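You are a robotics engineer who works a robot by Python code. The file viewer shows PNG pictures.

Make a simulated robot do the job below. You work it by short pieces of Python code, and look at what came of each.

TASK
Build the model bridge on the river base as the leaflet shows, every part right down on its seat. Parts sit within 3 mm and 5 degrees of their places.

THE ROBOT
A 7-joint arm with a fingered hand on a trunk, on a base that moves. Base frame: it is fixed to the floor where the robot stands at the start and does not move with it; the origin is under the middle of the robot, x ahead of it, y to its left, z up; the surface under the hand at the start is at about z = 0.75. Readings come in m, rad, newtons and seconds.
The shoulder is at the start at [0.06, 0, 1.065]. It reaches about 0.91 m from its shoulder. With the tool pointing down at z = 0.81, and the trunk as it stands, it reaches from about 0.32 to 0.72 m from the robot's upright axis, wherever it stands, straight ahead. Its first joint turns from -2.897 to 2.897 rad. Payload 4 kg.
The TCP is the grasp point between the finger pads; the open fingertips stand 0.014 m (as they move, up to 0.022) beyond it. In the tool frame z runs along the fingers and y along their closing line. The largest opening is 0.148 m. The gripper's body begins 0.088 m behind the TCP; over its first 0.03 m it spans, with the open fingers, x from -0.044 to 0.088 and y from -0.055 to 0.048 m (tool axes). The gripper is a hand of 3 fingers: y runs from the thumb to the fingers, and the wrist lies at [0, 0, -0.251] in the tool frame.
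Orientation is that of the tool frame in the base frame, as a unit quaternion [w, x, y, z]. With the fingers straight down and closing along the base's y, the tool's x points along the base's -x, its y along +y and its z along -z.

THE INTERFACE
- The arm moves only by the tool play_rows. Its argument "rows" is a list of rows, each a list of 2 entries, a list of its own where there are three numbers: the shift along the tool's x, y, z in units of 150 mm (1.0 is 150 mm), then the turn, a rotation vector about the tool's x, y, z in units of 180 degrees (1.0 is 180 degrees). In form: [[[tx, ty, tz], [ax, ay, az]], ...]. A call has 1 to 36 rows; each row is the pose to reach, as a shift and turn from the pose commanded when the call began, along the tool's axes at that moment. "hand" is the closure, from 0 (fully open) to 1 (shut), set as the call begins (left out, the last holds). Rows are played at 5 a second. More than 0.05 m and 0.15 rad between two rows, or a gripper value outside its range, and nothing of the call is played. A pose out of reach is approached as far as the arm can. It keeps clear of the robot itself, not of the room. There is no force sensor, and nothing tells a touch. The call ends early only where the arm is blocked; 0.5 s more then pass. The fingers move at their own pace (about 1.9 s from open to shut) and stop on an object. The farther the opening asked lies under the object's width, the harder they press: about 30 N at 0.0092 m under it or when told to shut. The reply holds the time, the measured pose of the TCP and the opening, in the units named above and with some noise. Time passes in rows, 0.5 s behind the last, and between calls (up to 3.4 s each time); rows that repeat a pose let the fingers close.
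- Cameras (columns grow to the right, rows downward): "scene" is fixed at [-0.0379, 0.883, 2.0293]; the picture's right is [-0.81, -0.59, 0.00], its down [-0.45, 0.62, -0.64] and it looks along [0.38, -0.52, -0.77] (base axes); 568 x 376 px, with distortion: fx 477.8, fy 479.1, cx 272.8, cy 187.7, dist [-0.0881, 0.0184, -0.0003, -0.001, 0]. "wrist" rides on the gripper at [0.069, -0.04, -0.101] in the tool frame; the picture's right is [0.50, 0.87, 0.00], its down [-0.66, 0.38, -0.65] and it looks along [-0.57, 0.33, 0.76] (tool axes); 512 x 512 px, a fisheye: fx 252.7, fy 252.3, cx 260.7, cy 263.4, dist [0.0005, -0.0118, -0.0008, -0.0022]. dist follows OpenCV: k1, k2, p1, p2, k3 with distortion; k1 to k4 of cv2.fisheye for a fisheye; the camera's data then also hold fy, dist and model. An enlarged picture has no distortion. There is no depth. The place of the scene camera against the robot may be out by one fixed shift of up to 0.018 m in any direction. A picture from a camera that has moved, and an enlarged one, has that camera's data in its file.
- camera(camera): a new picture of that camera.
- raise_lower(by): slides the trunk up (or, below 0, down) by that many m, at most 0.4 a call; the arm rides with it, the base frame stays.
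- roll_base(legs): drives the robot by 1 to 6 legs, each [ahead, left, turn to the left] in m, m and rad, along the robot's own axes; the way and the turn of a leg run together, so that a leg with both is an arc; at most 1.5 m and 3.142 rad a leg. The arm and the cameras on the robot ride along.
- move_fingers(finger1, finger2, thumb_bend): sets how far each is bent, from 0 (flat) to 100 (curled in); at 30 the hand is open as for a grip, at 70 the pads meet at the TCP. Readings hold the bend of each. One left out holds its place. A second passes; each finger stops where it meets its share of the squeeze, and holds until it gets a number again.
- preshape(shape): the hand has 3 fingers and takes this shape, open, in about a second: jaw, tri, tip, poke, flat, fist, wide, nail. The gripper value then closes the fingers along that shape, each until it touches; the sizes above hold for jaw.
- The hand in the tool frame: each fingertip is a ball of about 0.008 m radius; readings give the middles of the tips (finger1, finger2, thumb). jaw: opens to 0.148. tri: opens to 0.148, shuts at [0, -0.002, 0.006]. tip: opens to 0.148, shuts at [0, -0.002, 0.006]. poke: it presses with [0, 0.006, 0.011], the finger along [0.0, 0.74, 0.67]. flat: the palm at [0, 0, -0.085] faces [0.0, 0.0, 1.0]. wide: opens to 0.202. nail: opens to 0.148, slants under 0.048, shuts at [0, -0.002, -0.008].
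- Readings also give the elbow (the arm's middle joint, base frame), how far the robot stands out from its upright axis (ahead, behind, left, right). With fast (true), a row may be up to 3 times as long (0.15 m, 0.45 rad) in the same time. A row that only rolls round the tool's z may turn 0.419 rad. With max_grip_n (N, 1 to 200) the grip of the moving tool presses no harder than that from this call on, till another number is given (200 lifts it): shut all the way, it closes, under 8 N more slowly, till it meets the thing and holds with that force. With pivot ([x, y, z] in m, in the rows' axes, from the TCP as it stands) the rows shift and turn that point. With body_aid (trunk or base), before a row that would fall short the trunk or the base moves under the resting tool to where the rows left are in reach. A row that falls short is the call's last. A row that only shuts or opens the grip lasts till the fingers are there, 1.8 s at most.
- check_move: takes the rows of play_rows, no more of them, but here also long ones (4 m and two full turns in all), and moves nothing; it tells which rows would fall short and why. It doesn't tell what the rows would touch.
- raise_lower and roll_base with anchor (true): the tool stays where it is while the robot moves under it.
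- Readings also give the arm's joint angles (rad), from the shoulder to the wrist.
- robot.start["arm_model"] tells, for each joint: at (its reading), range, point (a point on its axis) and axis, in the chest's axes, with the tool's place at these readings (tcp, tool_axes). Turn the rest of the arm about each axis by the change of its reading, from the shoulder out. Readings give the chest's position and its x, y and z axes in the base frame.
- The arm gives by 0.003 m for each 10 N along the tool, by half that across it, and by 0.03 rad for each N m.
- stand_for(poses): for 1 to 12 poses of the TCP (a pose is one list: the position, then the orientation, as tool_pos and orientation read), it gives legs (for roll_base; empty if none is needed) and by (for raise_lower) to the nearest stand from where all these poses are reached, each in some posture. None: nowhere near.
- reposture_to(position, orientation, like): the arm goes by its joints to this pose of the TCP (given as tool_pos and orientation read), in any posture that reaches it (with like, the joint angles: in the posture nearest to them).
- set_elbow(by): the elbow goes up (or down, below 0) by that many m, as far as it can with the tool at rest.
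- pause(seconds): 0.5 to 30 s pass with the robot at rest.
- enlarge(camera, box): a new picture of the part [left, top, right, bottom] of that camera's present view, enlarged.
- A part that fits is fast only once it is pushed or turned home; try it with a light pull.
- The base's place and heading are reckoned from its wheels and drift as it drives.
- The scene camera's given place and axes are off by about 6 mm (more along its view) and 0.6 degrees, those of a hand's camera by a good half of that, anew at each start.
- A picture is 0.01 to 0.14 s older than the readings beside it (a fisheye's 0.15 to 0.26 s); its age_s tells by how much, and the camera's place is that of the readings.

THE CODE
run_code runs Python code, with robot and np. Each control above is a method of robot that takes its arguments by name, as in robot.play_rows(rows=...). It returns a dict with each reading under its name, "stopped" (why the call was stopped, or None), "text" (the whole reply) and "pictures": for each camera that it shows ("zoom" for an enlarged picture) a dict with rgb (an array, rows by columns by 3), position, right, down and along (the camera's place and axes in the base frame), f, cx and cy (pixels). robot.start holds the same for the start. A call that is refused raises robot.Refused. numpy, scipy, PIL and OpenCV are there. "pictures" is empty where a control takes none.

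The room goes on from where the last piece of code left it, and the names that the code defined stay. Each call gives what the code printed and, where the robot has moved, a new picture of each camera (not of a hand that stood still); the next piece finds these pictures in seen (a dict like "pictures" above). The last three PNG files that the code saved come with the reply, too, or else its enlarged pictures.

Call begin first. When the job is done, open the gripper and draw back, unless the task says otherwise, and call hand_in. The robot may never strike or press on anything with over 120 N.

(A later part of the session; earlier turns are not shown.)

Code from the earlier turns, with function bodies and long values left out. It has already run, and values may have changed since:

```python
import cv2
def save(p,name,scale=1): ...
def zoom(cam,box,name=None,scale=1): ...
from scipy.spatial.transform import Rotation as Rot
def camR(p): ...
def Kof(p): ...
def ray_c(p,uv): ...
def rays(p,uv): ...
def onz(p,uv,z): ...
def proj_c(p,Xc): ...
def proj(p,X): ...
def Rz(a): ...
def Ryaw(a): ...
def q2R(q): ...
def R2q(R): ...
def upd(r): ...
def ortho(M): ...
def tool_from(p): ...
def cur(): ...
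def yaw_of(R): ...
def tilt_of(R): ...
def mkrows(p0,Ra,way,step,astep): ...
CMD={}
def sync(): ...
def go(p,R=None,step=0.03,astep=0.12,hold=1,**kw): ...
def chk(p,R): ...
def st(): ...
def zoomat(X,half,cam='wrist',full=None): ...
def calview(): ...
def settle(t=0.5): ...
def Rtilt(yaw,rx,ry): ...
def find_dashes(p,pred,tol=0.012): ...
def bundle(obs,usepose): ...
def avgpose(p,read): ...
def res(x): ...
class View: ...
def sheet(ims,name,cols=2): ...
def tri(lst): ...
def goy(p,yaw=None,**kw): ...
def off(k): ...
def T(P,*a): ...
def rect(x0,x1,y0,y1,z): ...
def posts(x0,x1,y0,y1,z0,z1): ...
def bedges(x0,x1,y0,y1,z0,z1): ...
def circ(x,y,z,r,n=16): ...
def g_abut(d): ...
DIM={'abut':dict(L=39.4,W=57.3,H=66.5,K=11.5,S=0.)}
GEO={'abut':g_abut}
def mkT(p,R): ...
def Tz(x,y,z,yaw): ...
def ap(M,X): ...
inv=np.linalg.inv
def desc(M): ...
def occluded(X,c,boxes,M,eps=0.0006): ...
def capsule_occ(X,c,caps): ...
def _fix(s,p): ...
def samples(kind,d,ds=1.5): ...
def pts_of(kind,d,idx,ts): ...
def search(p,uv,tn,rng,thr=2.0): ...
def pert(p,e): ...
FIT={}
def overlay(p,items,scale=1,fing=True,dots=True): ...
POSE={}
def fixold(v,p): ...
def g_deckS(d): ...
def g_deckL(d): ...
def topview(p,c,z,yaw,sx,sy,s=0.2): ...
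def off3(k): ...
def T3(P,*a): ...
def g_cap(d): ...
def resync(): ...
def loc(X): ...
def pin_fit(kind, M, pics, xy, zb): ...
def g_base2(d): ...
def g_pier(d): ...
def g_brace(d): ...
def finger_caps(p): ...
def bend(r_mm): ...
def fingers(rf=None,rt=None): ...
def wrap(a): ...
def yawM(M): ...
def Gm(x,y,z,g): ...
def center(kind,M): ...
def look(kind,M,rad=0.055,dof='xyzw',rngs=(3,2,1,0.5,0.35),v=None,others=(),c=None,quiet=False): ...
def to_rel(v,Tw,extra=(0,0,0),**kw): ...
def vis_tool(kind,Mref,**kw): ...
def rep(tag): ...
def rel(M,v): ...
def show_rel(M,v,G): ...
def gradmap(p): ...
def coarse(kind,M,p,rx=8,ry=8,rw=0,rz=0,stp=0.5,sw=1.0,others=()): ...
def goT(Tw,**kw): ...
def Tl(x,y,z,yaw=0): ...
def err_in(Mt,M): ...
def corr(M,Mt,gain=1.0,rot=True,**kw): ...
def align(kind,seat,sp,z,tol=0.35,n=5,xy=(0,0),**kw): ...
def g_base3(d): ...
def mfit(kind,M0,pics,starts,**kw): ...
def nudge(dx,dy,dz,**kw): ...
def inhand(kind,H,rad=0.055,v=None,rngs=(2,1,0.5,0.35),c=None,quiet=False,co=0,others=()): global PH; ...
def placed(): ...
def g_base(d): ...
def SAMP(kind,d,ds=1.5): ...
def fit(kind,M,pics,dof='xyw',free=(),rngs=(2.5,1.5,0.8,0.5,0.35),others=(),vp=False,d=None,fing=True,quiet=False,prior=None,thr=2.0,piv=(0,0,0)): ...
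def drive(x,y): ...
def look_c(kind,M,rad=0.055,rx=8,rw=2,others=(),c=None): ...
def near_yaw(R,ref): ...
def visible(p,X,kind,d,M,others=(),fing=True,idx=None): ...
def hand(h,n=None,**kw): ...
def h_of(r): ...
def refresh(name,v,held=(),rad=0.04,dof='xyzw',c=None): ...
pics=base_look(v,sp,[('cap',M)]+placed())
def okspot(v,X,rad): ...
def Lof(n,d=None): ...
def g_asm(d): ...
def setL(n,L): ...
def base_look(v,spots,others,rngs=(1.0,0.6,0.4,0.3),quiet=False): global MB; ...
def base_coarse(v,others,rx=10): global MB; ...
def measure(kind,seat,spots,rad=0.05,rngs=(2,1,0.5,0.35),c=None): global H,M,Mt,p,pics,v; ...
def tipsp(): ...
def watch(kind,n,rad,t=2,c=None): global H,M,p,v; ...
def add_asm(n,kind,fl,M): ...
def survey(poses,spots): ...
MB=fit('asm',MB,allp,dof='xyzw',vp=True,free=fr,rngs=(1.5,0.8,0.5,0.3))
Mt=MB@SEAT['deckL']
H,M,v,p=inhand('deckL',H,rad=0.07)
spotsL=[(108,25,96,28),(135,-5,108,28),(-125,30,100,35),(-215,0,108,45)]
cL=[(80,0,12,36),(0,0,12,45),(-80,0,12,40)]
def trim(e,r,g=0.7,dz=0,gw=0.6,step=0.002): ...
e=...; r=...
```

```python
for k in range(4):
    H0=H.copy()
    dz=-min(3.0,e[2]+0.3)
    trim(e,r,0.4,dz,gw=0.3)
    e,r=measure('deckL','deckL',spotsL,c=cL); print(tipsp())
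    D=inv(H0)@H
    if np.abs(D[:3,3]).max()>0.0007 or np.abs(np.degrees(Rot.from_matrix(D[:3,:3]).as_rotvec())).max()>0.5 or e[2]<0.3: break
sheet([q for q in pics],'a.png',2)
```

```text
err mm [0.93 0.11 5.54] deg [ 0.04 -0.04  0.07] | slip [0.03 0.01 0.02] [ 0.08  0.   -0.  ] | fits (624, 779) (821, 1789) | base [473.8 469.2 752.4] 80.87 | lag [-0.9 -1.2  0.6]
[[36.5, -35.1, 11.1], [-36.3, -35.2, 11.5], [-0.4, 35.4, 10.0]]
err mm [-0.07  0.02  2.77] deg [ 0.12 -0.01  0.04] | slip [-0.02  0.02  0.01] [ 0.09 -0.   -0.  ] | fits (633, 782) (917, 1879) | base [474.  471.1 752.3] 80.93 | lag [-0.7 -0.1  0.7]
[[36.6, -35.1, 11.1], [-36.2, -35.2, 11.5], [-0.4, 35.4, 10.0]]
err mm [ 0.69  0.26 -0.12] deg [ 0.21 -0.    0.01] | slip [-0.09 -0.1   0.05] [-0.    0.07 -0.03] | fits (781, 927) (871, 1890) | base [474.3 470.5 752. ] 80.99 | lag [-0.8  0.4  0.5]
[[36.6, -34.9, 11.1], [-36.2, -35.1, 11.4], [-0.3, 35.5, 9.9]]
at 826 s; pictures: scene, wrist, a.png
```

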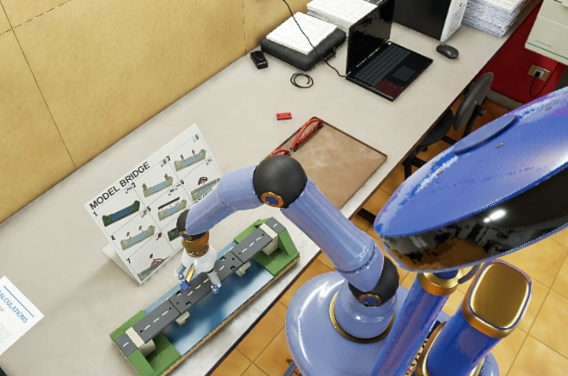

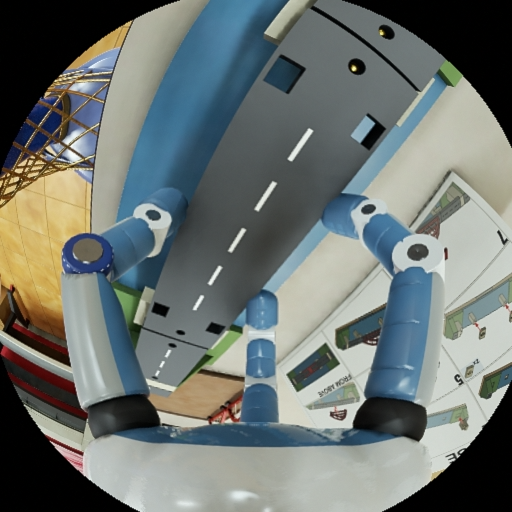

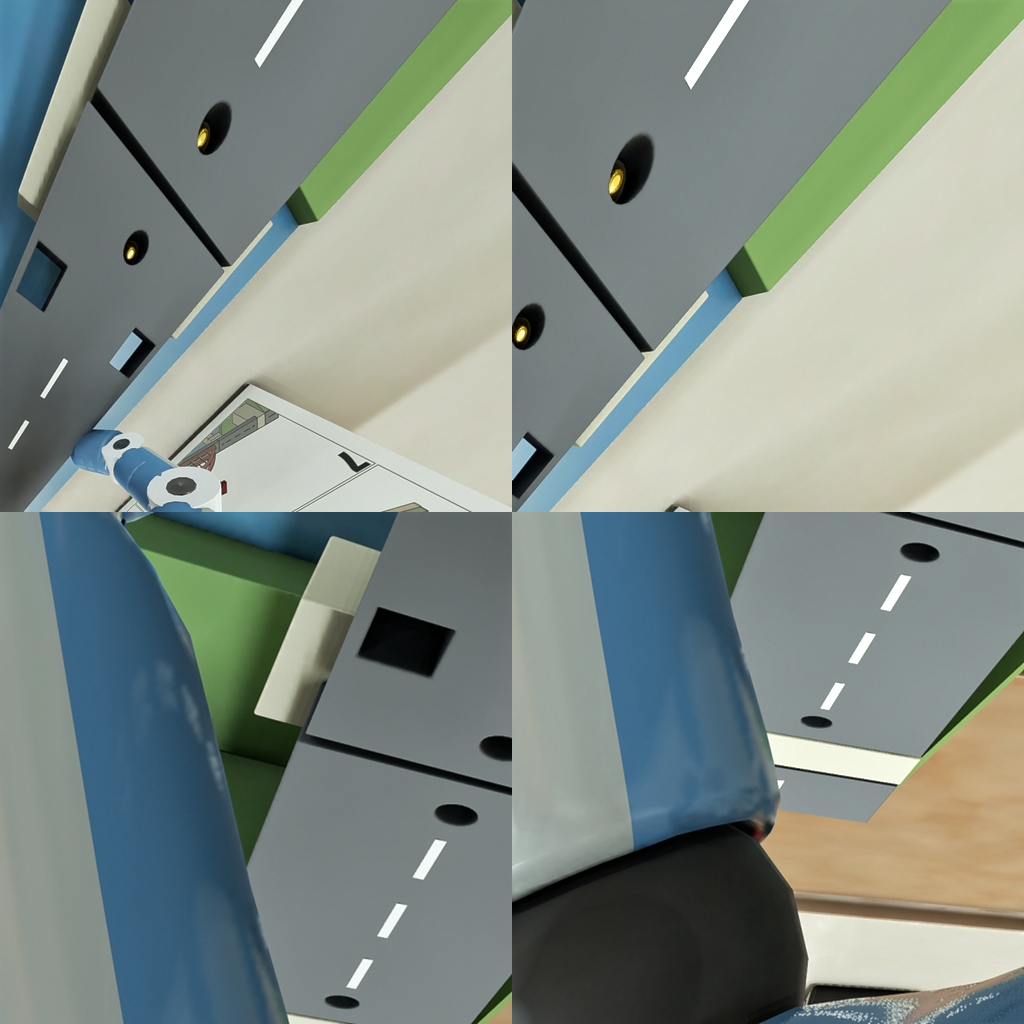

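```python
nudge(0,0,-0.9,step=0.002)
e,r=measure('deckL','deckL',spotsL,c=cL); print(tipsp())
hand(h_of(56))
settle(0.5); v=View(); H=inv(mkT(v.p,v.R))@Mt
e,r=measure('deckL','deckL',spotsL,c=cL); print(tipsp())
nudge(0,0,40,step=0.008)
hand(0)
settle(0.5); v=View(); H=inv(mkT(v.p,v.R))@Mt
e,r=measure('deckL','deckL',spotsL,c=cL,rngs=(3,2,1,0.5,0.35))
sheet([overlay(q,[('asm',MB),('deckL',M)],1.0) for q in pics],'a.png',2)
```

```text
err mm [ 0.43 -0.01 -0.14] deg [ 0.28  0.11 -0.03] | slip [0.12 0.11 0.17] [ 0.12  0.03 -0.01] | fits (800, 925) (902, 1888) | base [474.8 470.8 751.6] 80.99 | lag [0.2 0.3 0.8]
[[36.5, -35.0, 11.0], [-36.3, -35.2, 11.3], [-0.5, 35.4, 9.7]]
tips [[47.8, 28.0, 6.6], [-47.5, 28.3, 6.7], [0.4, -56.0, 5.8]] w 0.0958
err mm [ 0.41 -0.02 -0.16] deg [ 0.33  0.09 -0.03] | slip [0.37 0.17 0.62] [ 0.31  0.12 -0.07] | fits (874, 1010) (855, 1966) | base [474.7 470.9 752.4] 80.95 | lag [0.2 0.5 0.3]
[[48.1, -40.4, 9.8], [-47.2, -41.0, 9.3], [0.4, 43.5, 7.9]]
tips [[71.2, 41.1, 5.5], [-71.0, 40.9, 5.7], [-0.5, -82.4, 5.6]] w 0.1473
err mm [ 0.56 -0.24 -0.51] deg [ 0.09  0.18 -0.  ] | slip [ 0.25  1.11 -0.58] [ 0.12  0.14 -0.1 ] | fits (800, 870) (1474, 3137) | base [473.2 470.9 752.3] 80.85 | lag [-1.2  0.5 -0.1]
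at 836 s; pictures: scene, wrist, a.png
```

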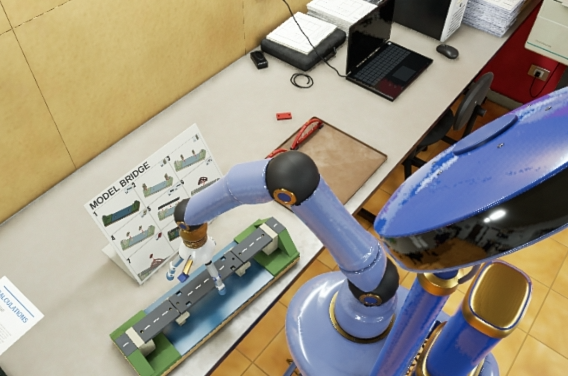

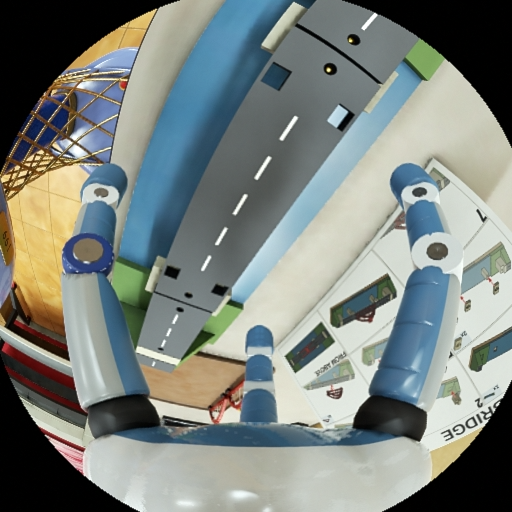

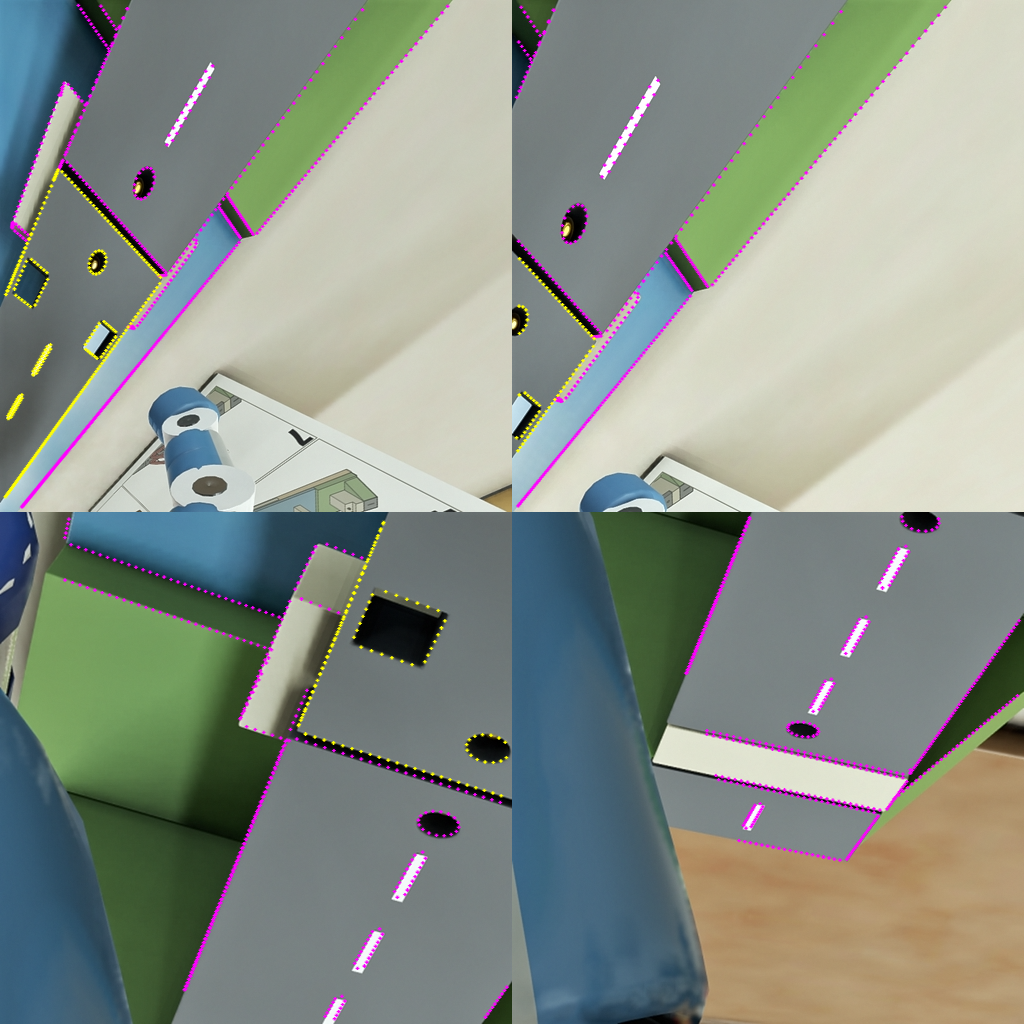

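```python
add_asm('deckL','deckL',0,M)
X=ap(MB,np.array([-0.150,-0.03,0])); goy((X[0],X[1],0.925),-99); goy(CMD['p']); settle(); v=View()
pz=[v.zoom(ap(MB,np.array(s[:3])/1000),rad=s[3]/1000) for s in [(-110,0,108,32),(-110,30,100,30)]]
MB=fit('asm',MB,pz+[v.full],dof='xyzw',rngs=(3,2,1,0.5,0.35))
print(desc(inv(MB)@fit('deckL',MB@Lof('deckL',DIM['asm']),pz+[v.full],dof='xyzw',rngs=(1,0.5,0.35))))
sheet(pz,'a.png',2)
```

```text
asm (474.7 470.0 752.1) yaw 80.68 lean(0.13 -0.03) | pts 1955/2142 inl 848 med 0.181 sd [0.02 0.02 0.03 0.01] {}
deckL (474.5 470.6 848.1) yaw 81.26 lean(0.13 -0.03) | pts 439/457 inl 257 med 0.119 sd [0.04 0.03 0.11 0.03] {}
(0.6 0.5 96.0) yaw 0.58 lean(0.00 -0.00)
at 838 s; pictures: scene, wrist, a.png
```

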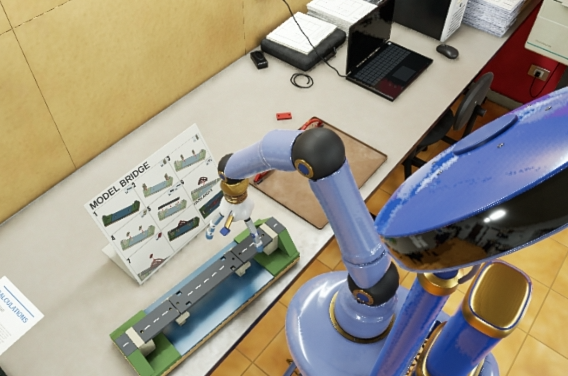

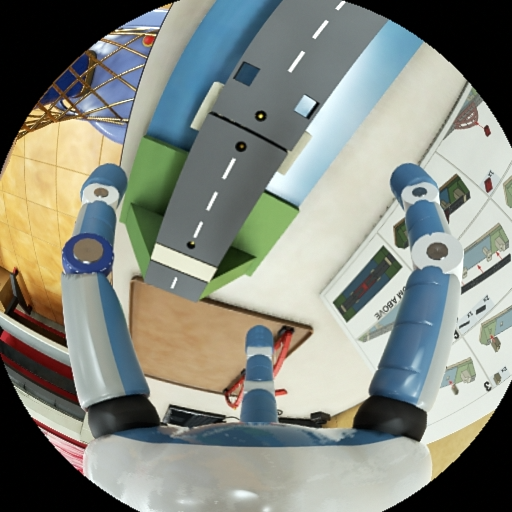

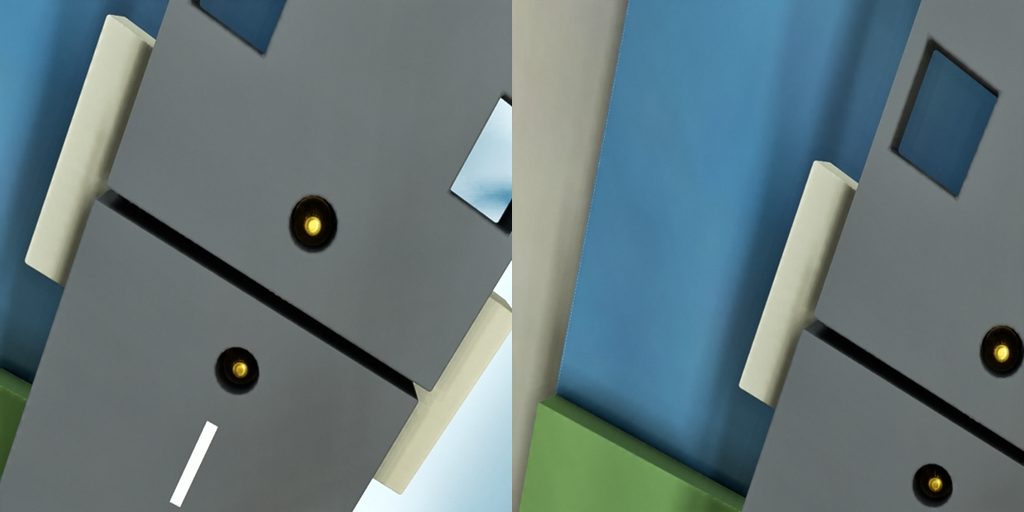

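```python
goy((CMD['p'][0],CMD['p'][1],0.96))
drive(0.02,-0.06); drive(0.10,-0.07)
goy((0.60,-0.04,0.90),-34); goy(CMD['p']); st(); settle()
v1=View(); A1=v1.zoom(np.array([0.632,-0.04,0.79]),rad=0.10)
sheet([cv2.resize(A1['rgb'],(1024,1024),interpolation=cv2.INTER_CUBIC)],'a.png',1)
```

```text
robot [0.0203, -0.0403, 0.011] tool [ 0.4821 -0.0565  0.9586] -98.58710794513276
robot [0.0995, -0.0756, 0.014] tool [ 0.5614 -0.0854  0.9596] -98.55041421360592
tool [ 0.6001 -0.0378  0.899 ] yaw -33.93 tilt 0.23 err mm [ 0.06  2.22 -1.03] rot [0.03 0.22 0.07] read [0.6002, -0.0391, 0.8977] q [0.031, 0.538, 0.12, 1.887, -0.093, 0.728, -0.824] w 0.1473 [30.0, 30.0, 30.0]
at 848 s; pictures: scene, wrist, a.png
```

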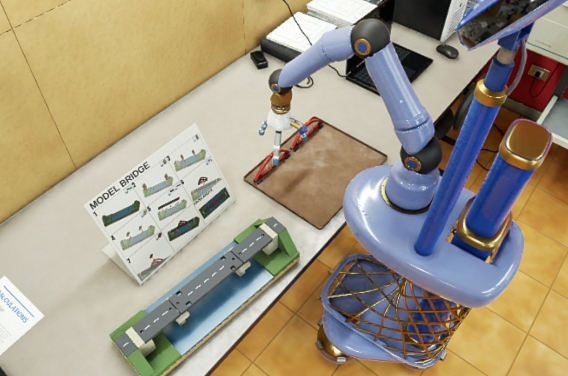

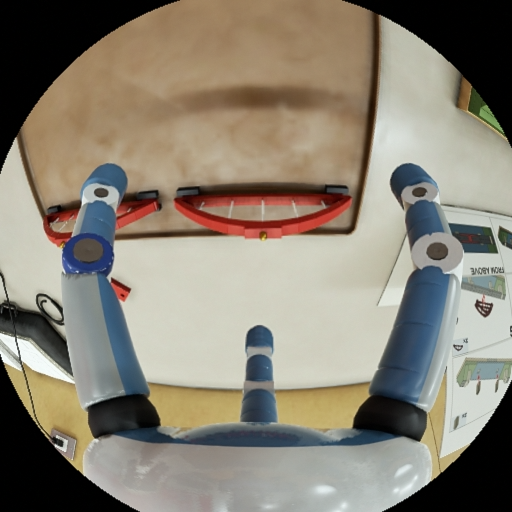

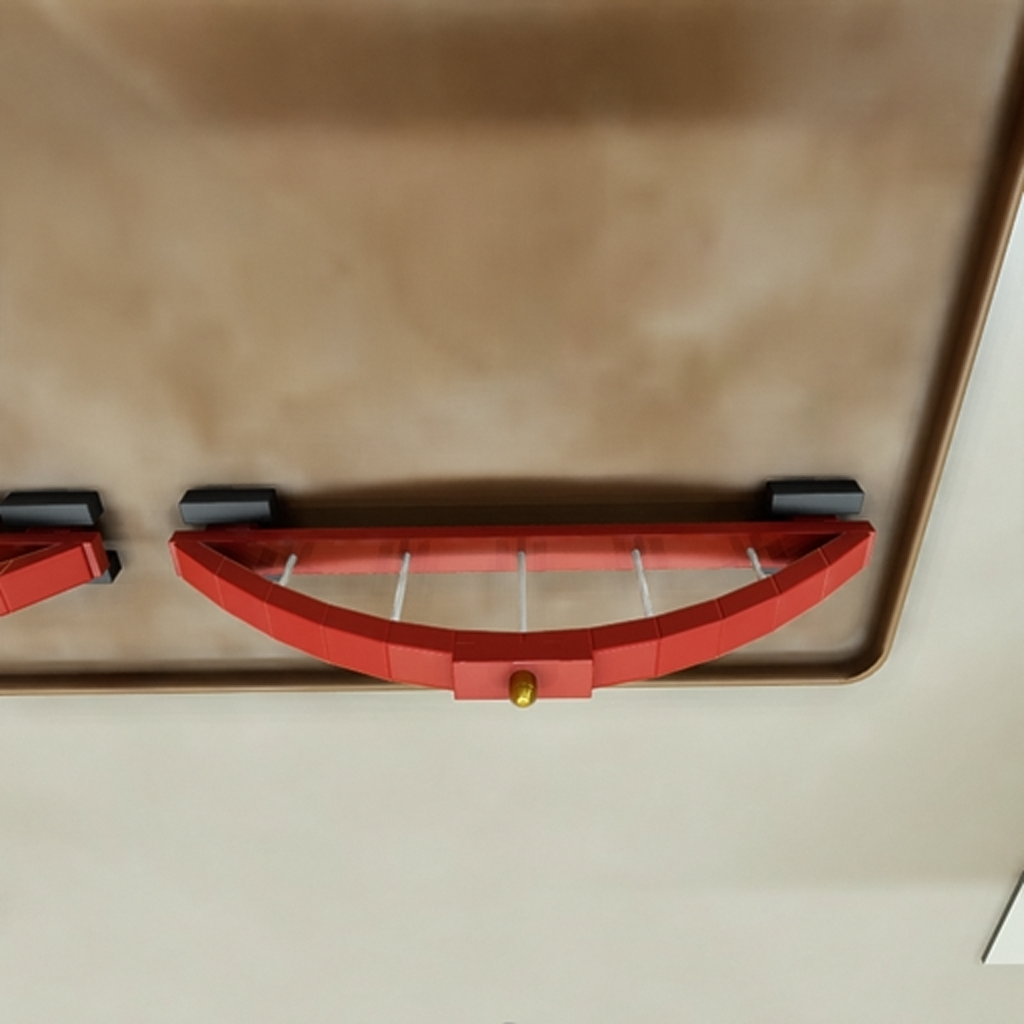

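```python
A1s=[v1.zoom(np.array([0.632,-0.04+dy,z]),rad=0.035) for dy,z in [(-0.07,0.77),(0,0.82),(0.07,0.77)]]
goy((0.535,-0.04,0.90),-34); goy((0.535,-0.04,0.835),-34); goy(CMD['p']); settle()
v2=View(); A2=v2.zoom(np.array([0.632,-0.04,0.79]),rad=0.095)
A2s=[v2.zoom(np.array([0.632,-0.04+dy,z]),rad=0.035) for dy,z in [(-0.07,0.775),(0,0.815),(0.07,0.775)]]
sheet([cv2.resize(A2['rgb'],(1024,1024),interpolation=cv2.INTER_CUBIC)],'a.png',1)
sheet(A1s+A2s,'b.png',3)
```

```text
at 851 s; pictures: scene, wrist, a.png, b.png
```

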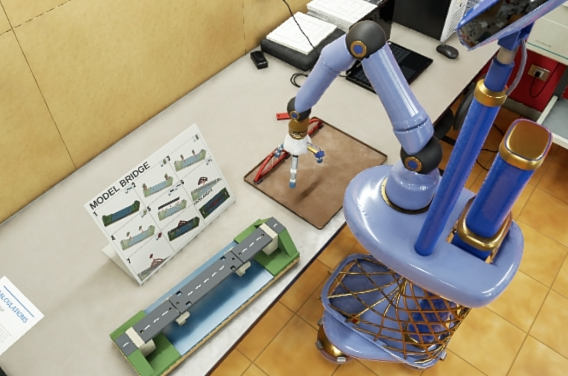

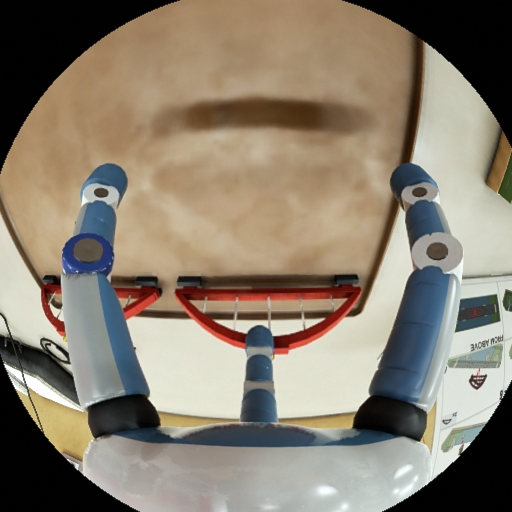

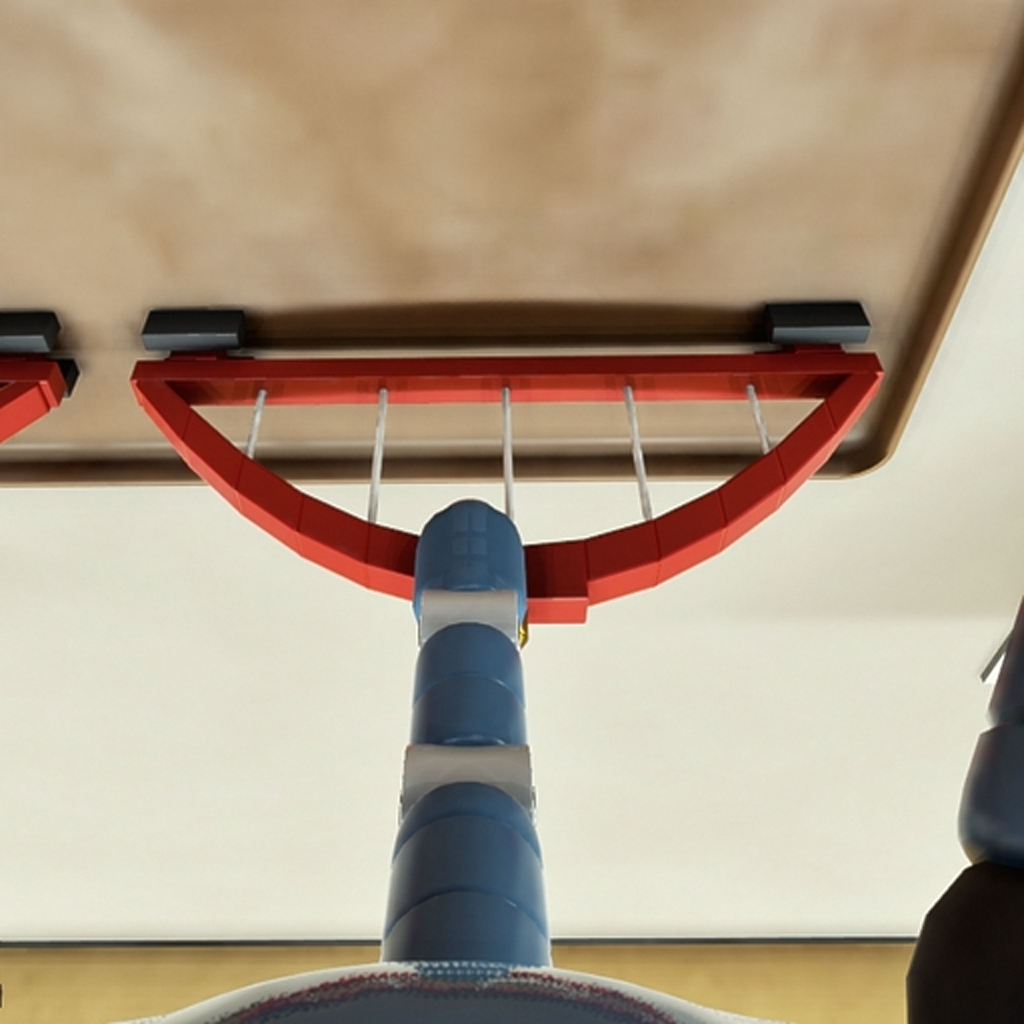

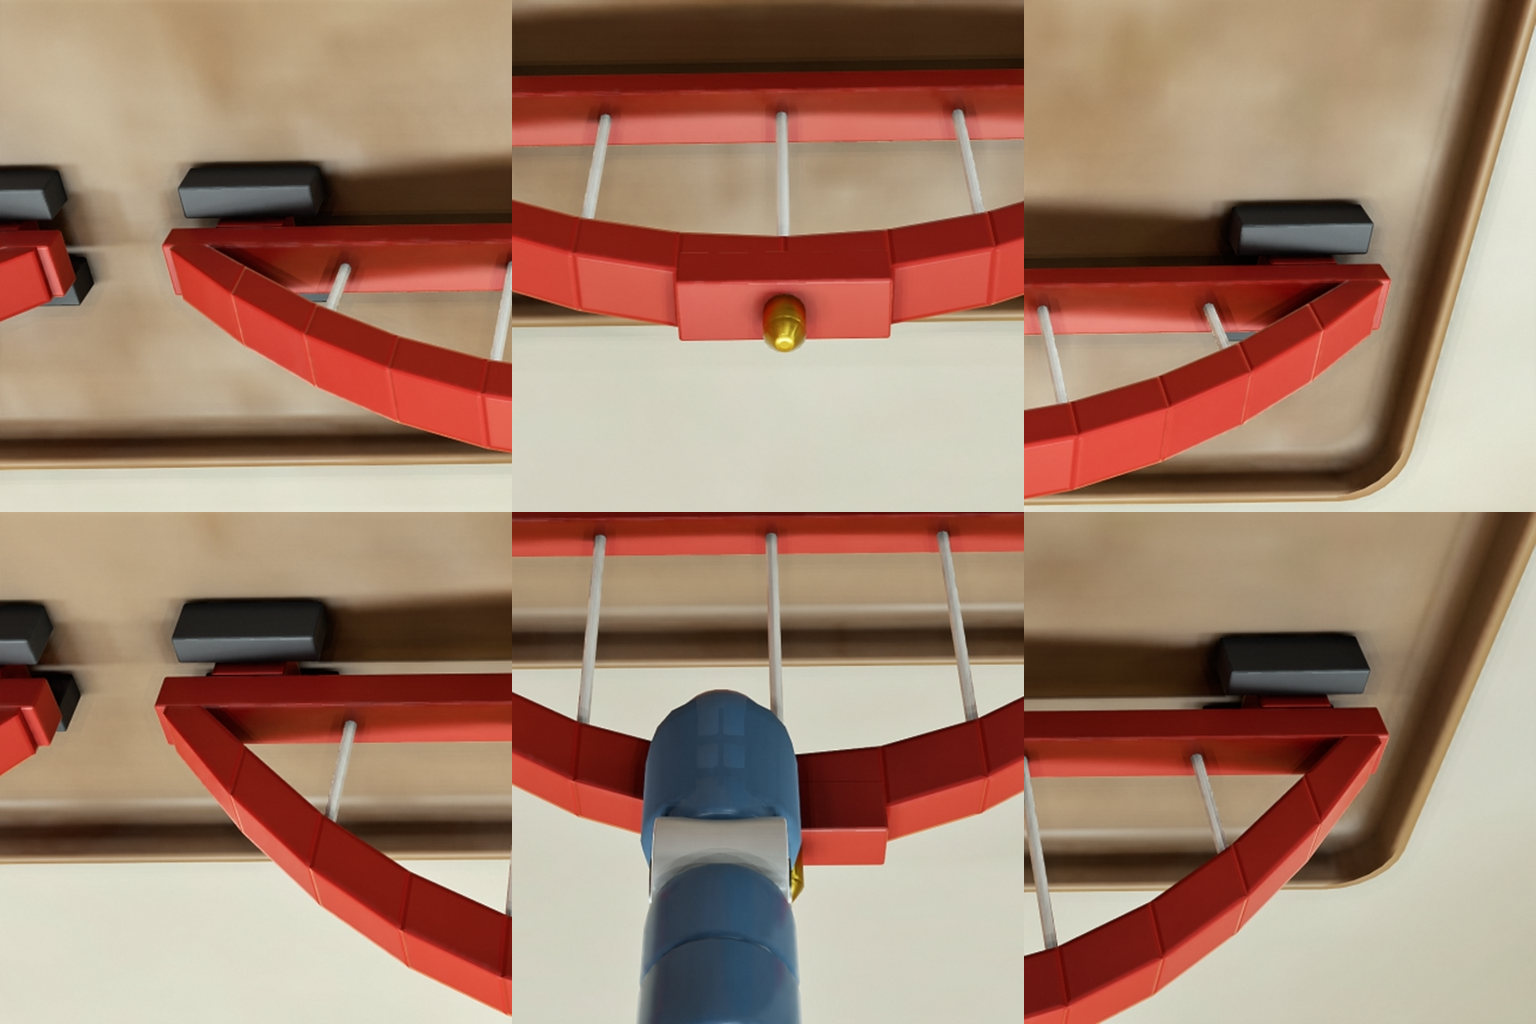

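```python
P={}
P['cr_nr']=tri([(A1s[1],(380,279)),(A2s[1],(375,316))])
P['cr_fr']=tri([(A1s[1],(378,337)),(A2s[1],(372,351))])
P['ch_rb']=tri([(A1s[2],(357,264)),(A2s[2],(353,196))])
P['ch_rt']=tri([(A1s[2],(366,280)),(A2s[2],(364,225))])
P['ch_lb']=tri([(A1s[0],(172,229)),(A2s[0],(163,165))])
P['ch_lt']=tri([(A1s[0],(164,245)),(A2s[0],(156,196))])
for k,(X,e_) in P.items(): print(k,(X*1000).round(1),e_)
a,b=P['ch_lb'][0],P['ch_rb'][0]
yw=np.degrees(np.arctan2(*(b-a)[[1,0]])); c=(a+b)/2; print(yw,np.linalg.norm(b-a))
MA=Tz(c[0],c[1],c[2],yw)@Tl(0,-5,0,0)
for k,(X,e_) in P.items(): print(k,(ap(inv(MA),X)*1000).round(1))
def sideview(p,M,y,x0,x1,z0,z1,s=0.125):
    gx,gz=np.meshgrid(np.arange(x0,x1,s),np.arange(z1,z0,-s))
    X=ap(M,np.c_[gx.ravel(),np.full(gx.size,y),gz.ravel()]/1000)
    uv=proj(p,X).astype(np.float32)
    im=cv2.remap(p['rgb'],uv[:,0].reshape(gx.shape),uv[:,1].reshape(gx.shape),cv2.INTER_CUBIC)
    for x in np.arange(np.ceil(x0/10)*10,x1,10):
        u=int((x-x0)/s); cv2.line(im,(u,0),(u,10),(255,0,255),1); cv2.putText(im,'%d'%x,(u-8,22),0,0.4,(255,0,255),1)
    for z in np.arange(np.ceil(z0/10)*10,z1,10):
        u=int((z1-z)/s); cv2.line(im,(0,u),(10,u),(255,0,255),1); cv2.putText(im,'%d'%z,(12,u+4),0,0.4,(255,0,255),1)
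    return im
sheet([sideview(A2,MA,5,-100,100,-20,80),sideview(A1,MA,5,-100,100,-20,80)],'a.png',1)
```

```text
cr_nr [629.5 -22.9 829.7] [2.3, 2.2]
cr_fr [639.2 -23.3 829.6] [2.0, 2.0]
ch_rb [633.4  53.4 765.2] [1.4, 1.4]
ch_rt [633.2  53.  772.1] [1.2, 1.3]
ch_lb [ 623.7 -129.2  764.4] [2.4, 2.6]
ch_lt [ 623.3 -128.4  771.8] [1.9, 2.0]
86.963628438956 0.18292552560777264
cr_nr [15.   4.8 64.9]
cr_fr [15.1 -4.8 64.8]
ch_rb [91.5  5.   0.4]
ch_rt [91.1  5.2  7.3]
ch_lb [-91.5   5.   -0.4]
ch_lt [-90.6   5.5   7. ]
at 851 s; pictures: a.png
```

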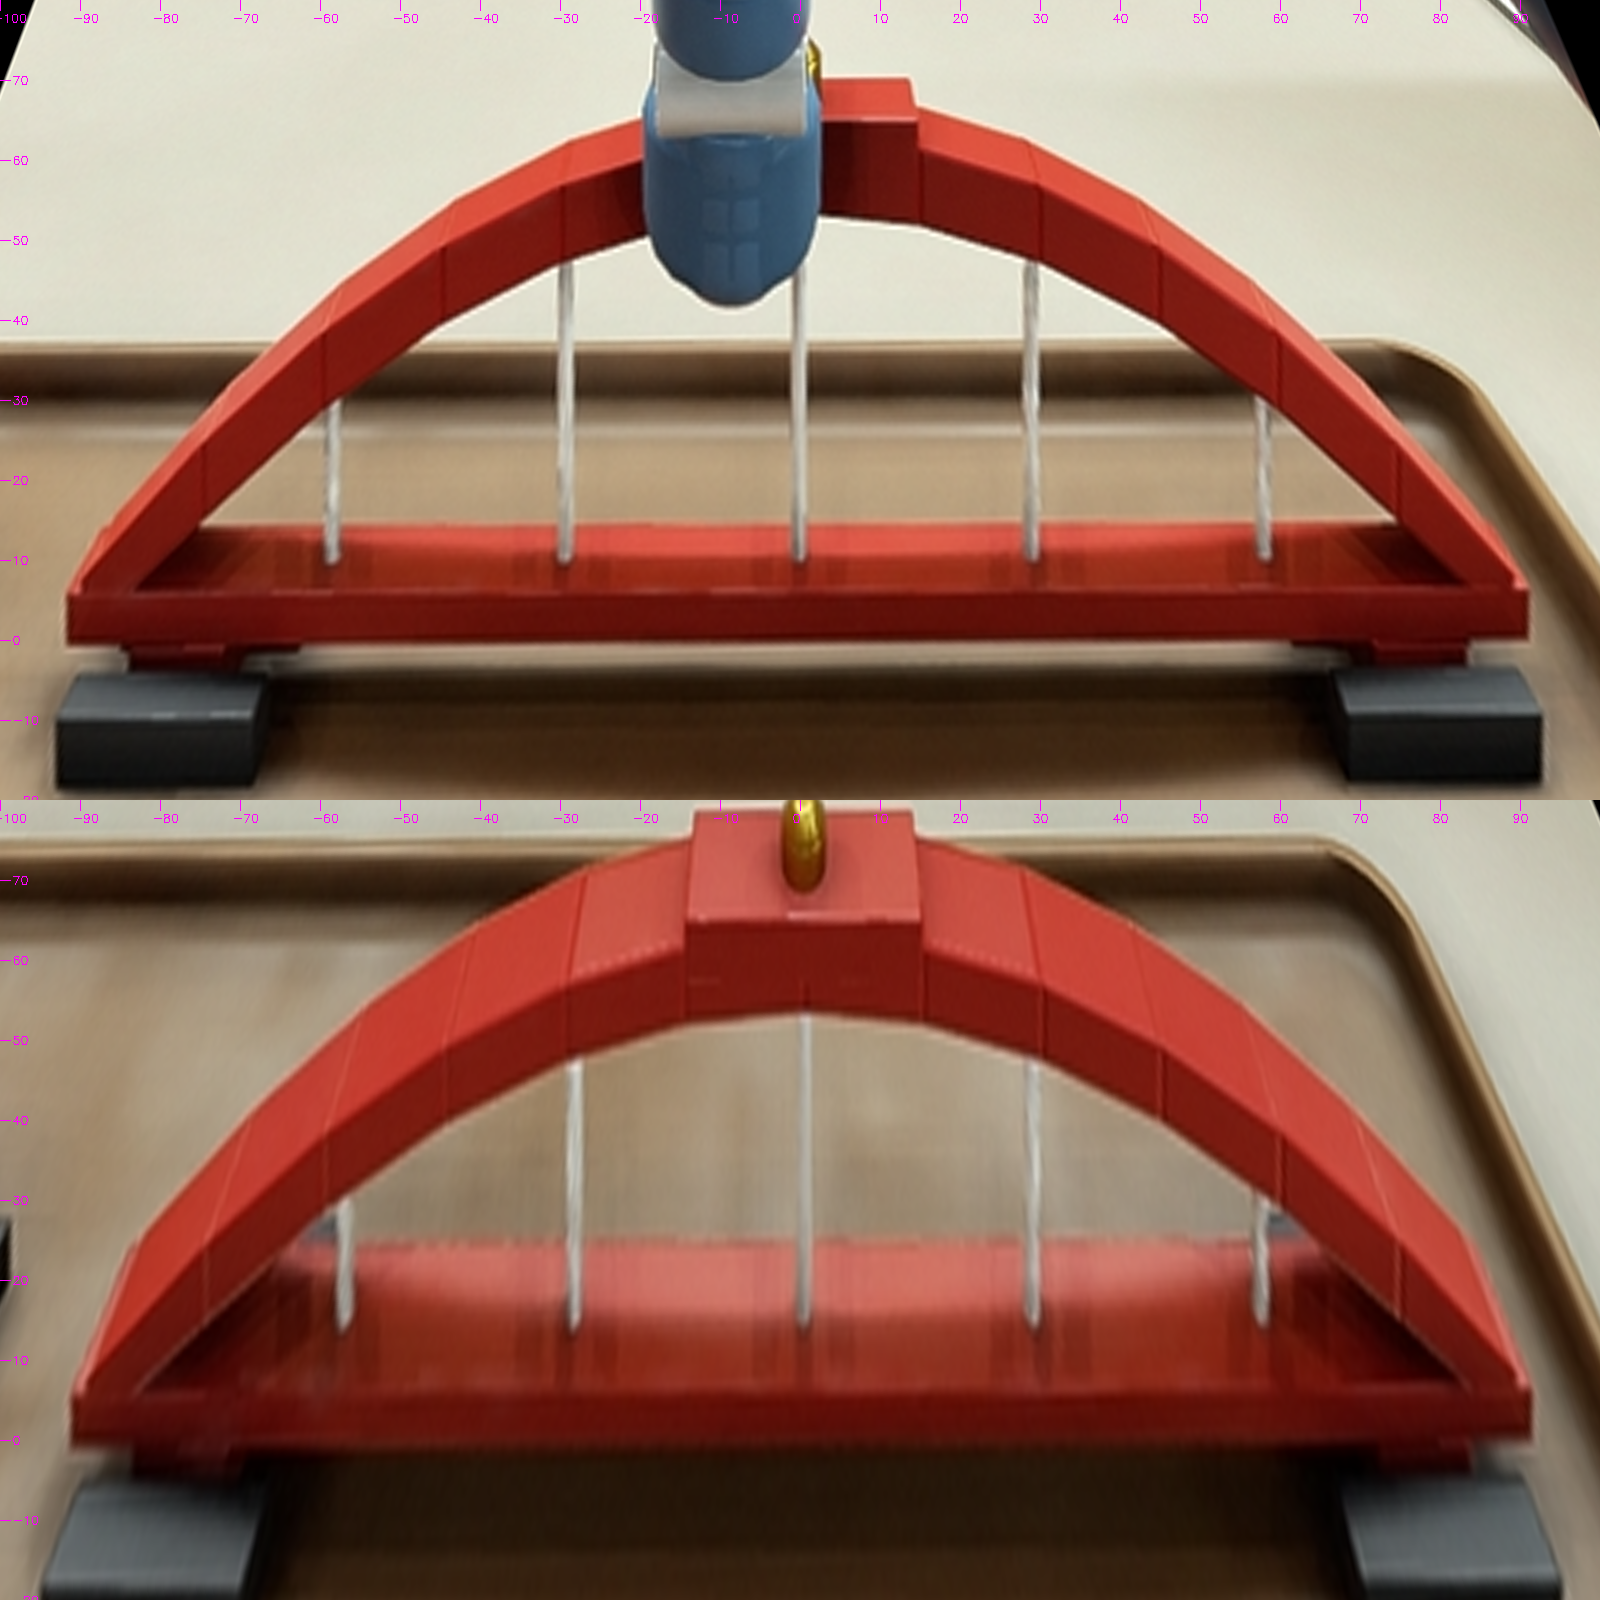

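```python
_occ0=occluded
def occluded(X,c,B,M,*a,**k):
    plain=[b for b in B if len(b)==6]; o=_occ0(X,c,plain,M,*a,**k) if plain else np.zeros(len(X),bool)
    for b in B:
        if len(b)==7:
            Mi=inv(M); XL=ap(Mi,X).copy(); cl=ap(Mi,c).reshape(3).copy()
            XL[:,2]-=b[6]*(XL[:,0]-b[0]/1000); cl[2]-=b[6]*(cl[0]-b[0]/1000)
            o|=_occ0(XL,cl,[b[:6]],np.eye(4),*a,**k)
    return o
def g_arch(d):
    l,w,h=d['L']/2,d['W']/2,d['C']; xs=np.linspace(-d['S'],d['S'],13); zo=d['Z0']+d['ZA']*(1-(xs/d['S'])**2); zi=zo-d['T']
    a=d['A']/2
    E=[]
    for y in(-w,w):
        E+=[((-l,y,0),(l,y,0)),((-82,y,h),(82,y,h)),((-l,y,0),(-l,y,h)),((l,y,0),(l,y,h))]
        for i in range(12):
            if i not in(5,6): E.append(((xs[i],y,zo[i]),(xs[i+1],y,zo[i+1])))
            if i not in(0,11): E.append(((xs[i],y,zi[i]),(xs[i+1],y,zi[i+1])))
    for x in(-l,l): E+=[((x,-w,0),(x,w,0)),((x,-w,h),(x,w,h))]
    E+=rect(-a,a,-w,w,d['H'])+posts(-a,a,-w,w,zo[5]+0.1,d['H'])
    B=[(-l,l,-w,w,0,h),(-a,a,-w,w,57,d['H']),(-2.8,2.8,-2.8,2.8,d['H'],d['H']+8)]
    for i in range(12): B.append((xs[i],xs[i+1],-w,w,zi[i],zo[i],(zo[i+1]-zo[i])/(xs[i+1]-xs[i])))
    return E,B,{}
GEO['arch']=g_arch
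DIM['arch']=dict(L=182,W=10,C=6,S=89.4,Z0=8,ZA=54.5,T=9,A=29.4,H=65)
picsA=A1s+A2s+[A1,A2]
MA2=fit('arch',MA,picsA,dof='xyzuvw',rngs=(1.5,1,0.6,0.4),vp=True)
MA2=fit('arch',MA2,picsA,dof='xyzuvw',rngs=(1,0.6,0.4,0.3),vp=True,free=('L','W','C','S','Z0','ZA','T','A','H'))
dAr=FIT['d']
sheet([overlay(q,[('arch',MA2,dAr)],1.0) for q in FIT['ps'][:6]],'a.png',3)
```

```text
arch (632.8 -38.0 765.5) yaw 86.84 lean(0.19 -0.04) | pts 2802/2820 inl 1758 med 0.111 sd [0.32 0.33 0.3  0.05 0.05 0.05] {}
arch (633.0 -38.0 765.0) yaw 86.92 lean(0.43 -0.15) | pts 2791/2826 inl 2200 med 0.063 sd [0.94 0.33 1.25 0.04 0.08 0.04] {'L': 182.74, 'W': 9.93, 'C': 6.26, 'S': 89.97, 'Z0': 7.42, 'ZA': 55.32, 'T': 9.63, 'A': 29.99, 'H': 64.53}
at 851 s; pictures: a.png
```

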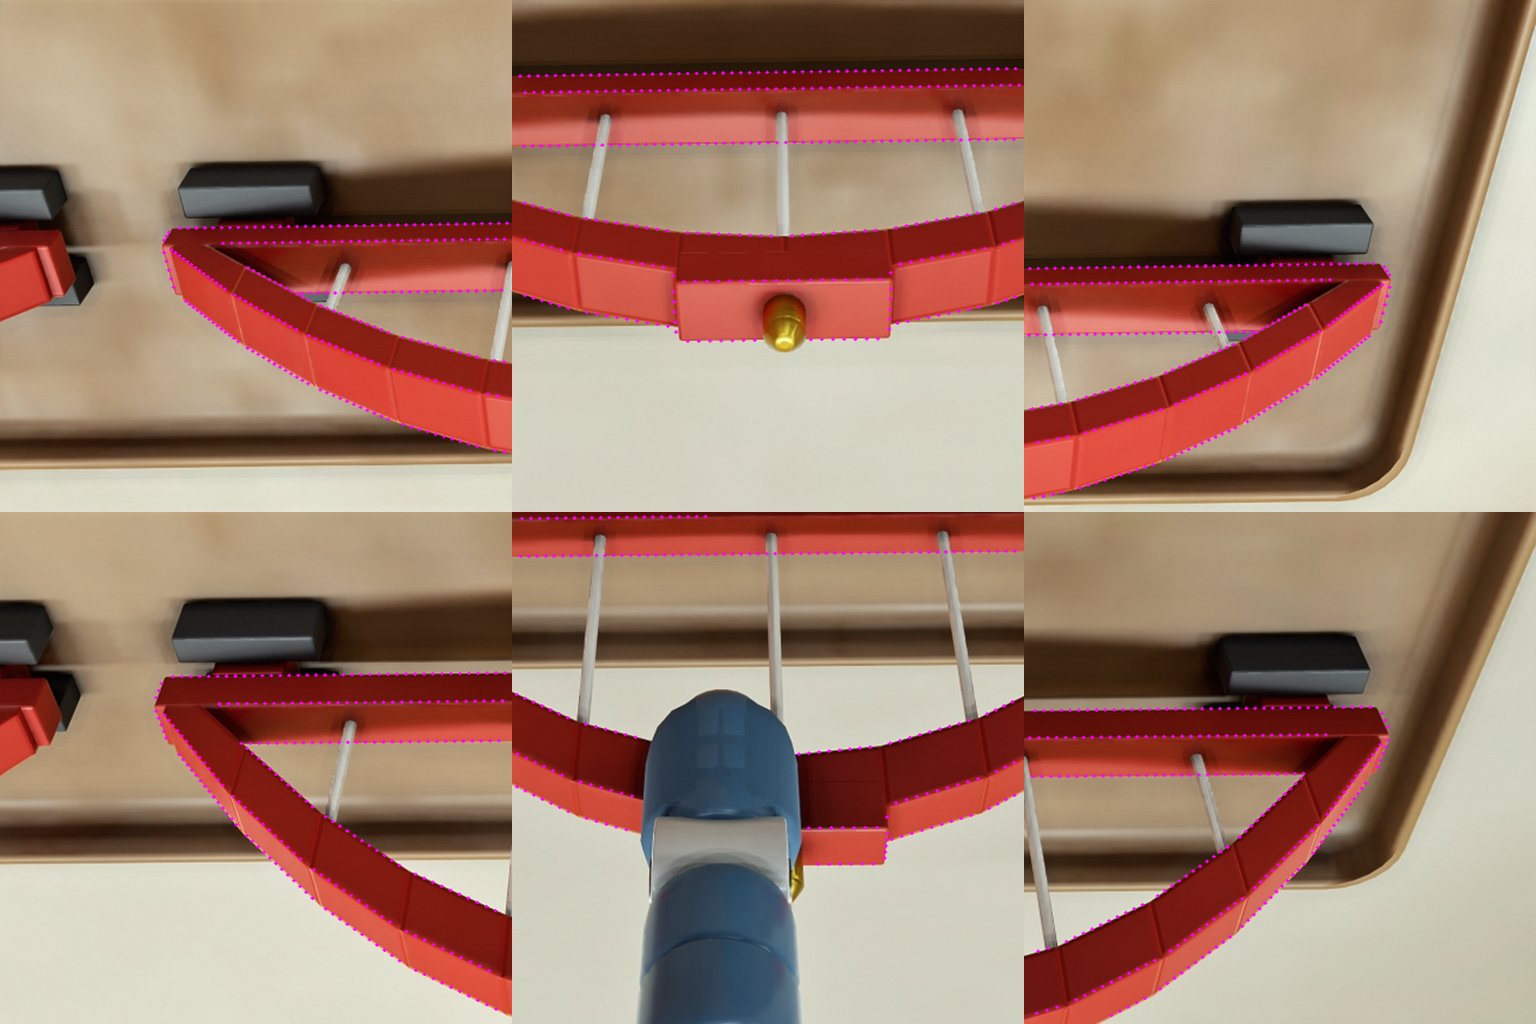

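```python
DIM['arch']=dict(L=182.6,W=10.0,C=6.15,S=90.0,Z0=7.5,ZA=55.25,T=9.55,A=30.0,H=64.6)
POSE['arch1']=MA2.copy(); M=MA2.copy()
goy((0.535,-0.04,0.89),-34)
hand(h_of(30),max_grip_n=8)
G=Gm(0,-3.9,64.3,180)
Tw=Tz(*M[:3,3],yawM(M))@Gm(0,-3.9,105,180)
goy((Tw[0,3],Tw[1,3],0.89),yaw_of(Tw[:3,:3])); goy(Tw[:3,3],step=0.01); goy(CMD['p']); st()
cA=[(65,0,15,36),(0,0,45,40),(-65,0,15,40)]
def lookA(M,co=0,dof='xyzuvw',others=(),rngs=(2,1,0.5,0.35)):
    settle(); v=View(); ps=[v.zoom(ap(M,np.array(s[:3])/1000),rad=s[3]/1000) for s in cA]
    if co: M=coarse('arch',M,ps[1],co,co,1,others=others)
    M=fit('arch',M,ps,dof=dof,rngs=rngs,others=others); return M,v,ps
M,v,ps=lookA(M,co=6); show_rel(M,v,G)
sheet([overlay(q,[('arch',M)],1.0) for q in ps],'a.png',3)
```

```text
tips [[24.7, 14.8, 5.6], [-25.0, 13.7, 6.4], [0.0, -28.9, 5.8]] w 0.0431
tool [ 0.6341 -0.0394  0.8714] yaw -92.90 tilt 0.07 err mm [-2.8  -1.17  1.36] rot [-0.02  0.07  0.18] read [0.6352, -0.0394, 0.8715] q [-0.143, 0.668, -0.112, 1.751, 0.106, 0.731, 0.04] w 0.0431 [59.0, 59.0, 58.0]
arch (633.4 -39.6 763.2) yaw 86.66 lean(0.31 0.02) | pts 713/812 inl 506 med 0.088 sd [0.02 0.04 0.08 0.04 0.02 0.02] {}
tool in part frame [  0.12  -0.7  108.25] want [ 0.  -3.9 64.3] rot err [-0.23 -0.12  0.38]
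at 860 s; pictures: scene, wrist, a.png
```

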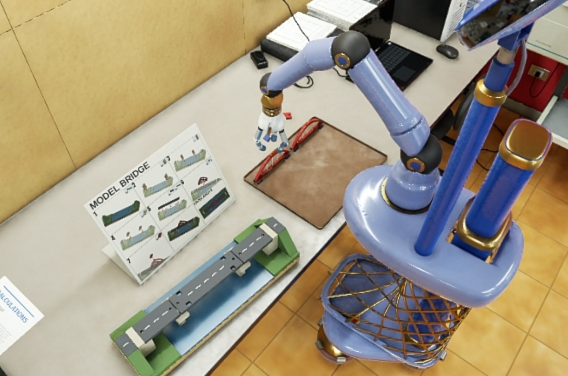

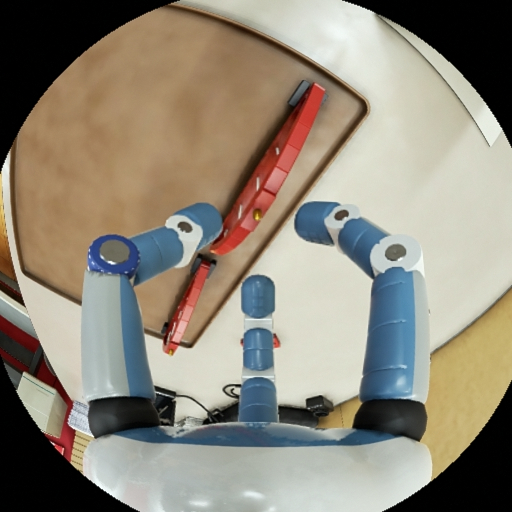

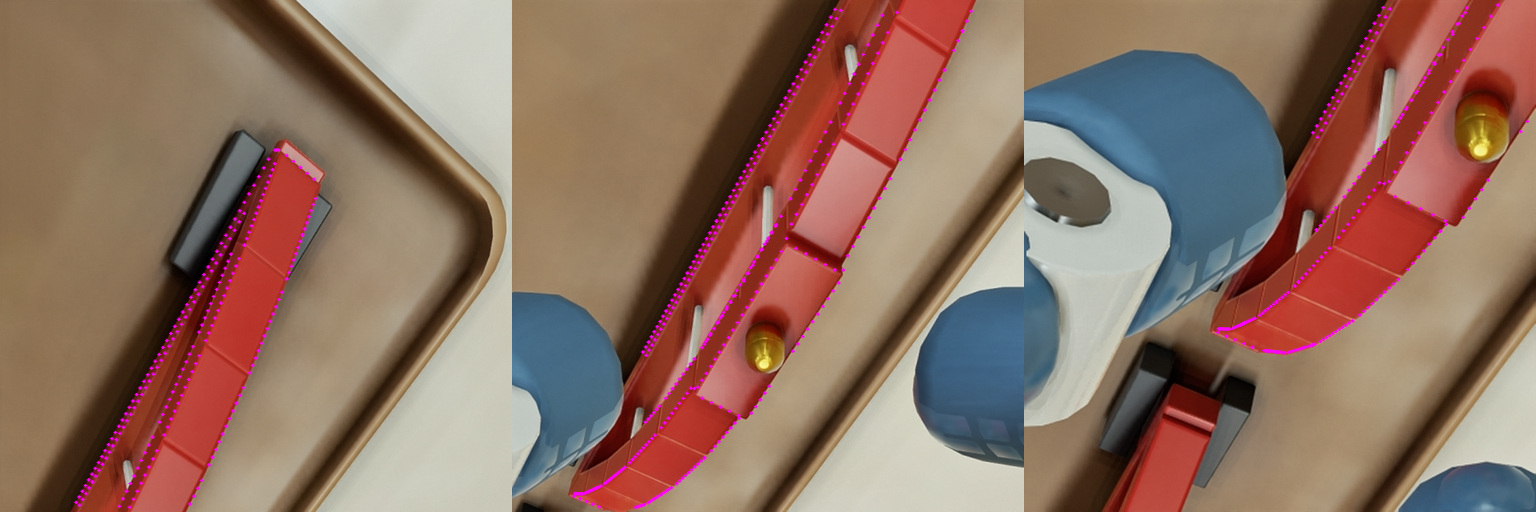

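```python
_ga=g_arch
def g_arch2(d):
    E,B,C=_ga(d); w=d['W']/2; xs=np.linspace(-d['S'],d['S'],13); zo=d['Z0']+d['ZA']*(1-(xs/d['S'])**2)
    for i in (0,1,2,3,4,8,9,10,11,12): E.append(((xs[i],-w,zo[i]+0.03),(xs[i],w,zo[i]+0.03)))
    return E,B,C
GEO['arch']=g_arch2
STA=[(0,0,0),(1,0,0),(-1,0,0),(0,0,1.5),(0,0,-1.5),(1,0,1.5),(-1,0,-1.5)]
def lookA(M,co=0,dof='xyzuvw',others=(),rngs=(1.5,1,0.5,0.35),v=None,ps=None):
    if v is None: settle(); v=View()
    if ps is None: ps=[v.zoom(ap(M,np.array(s[:3])/1000),rad=s[3]/1000) for s in cA]
    if co: M=coarse('arch',M,ps[1],co,co,1,others=others)
    M=mfit('arch',M,ps,STA,dof=dof,rngs=rngs,others=others); print('arch',desc(M),FIT['inl'],FIT['nvis'],FIT['sd'].round(2)); return M,v,ps
M,v,ps=lookA(M,v=v,ps=ps); show_rel(M,v,G)
Mv=Tz(*M[:3,3],yawM(M))
to_rel(v,Mv@Gm(0,-3.9,84,180),step=0.006)
M,v,ps=lookA(M); show_rel(M,v,G)
sheet([overlay(q,[('arch',M)],1.0) for q in ps],'a.png',3)
```

```text
arch (633.4 -39.6 763.3) yaw 86.64 lean(0.27 0.05) 547 886 [0.02 0.04 0.06 0.03 0.02 0.02]
tool in part frame [  0.11  -0.79 108.11] want [ 0.  -3.9 64.3] rot err [-0.19 -0.15  0.4 ]
step mm [  2.59  -0.39 -24.1 ] dyaw -0.39
arch (633.4 -39.9 763.3) yaw 86.67 lean(0.15 0.06) 556 953 [0.02 0.04 0.05 0.04 0.02 0.01]
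tool in part frame [ 0.81 -4.47 81.78] want [ 0.  -3.9 64.3] rot err [-0.04 -0.12 -0.13]
at 862 s; pictures: scene, wrist, a.png
```

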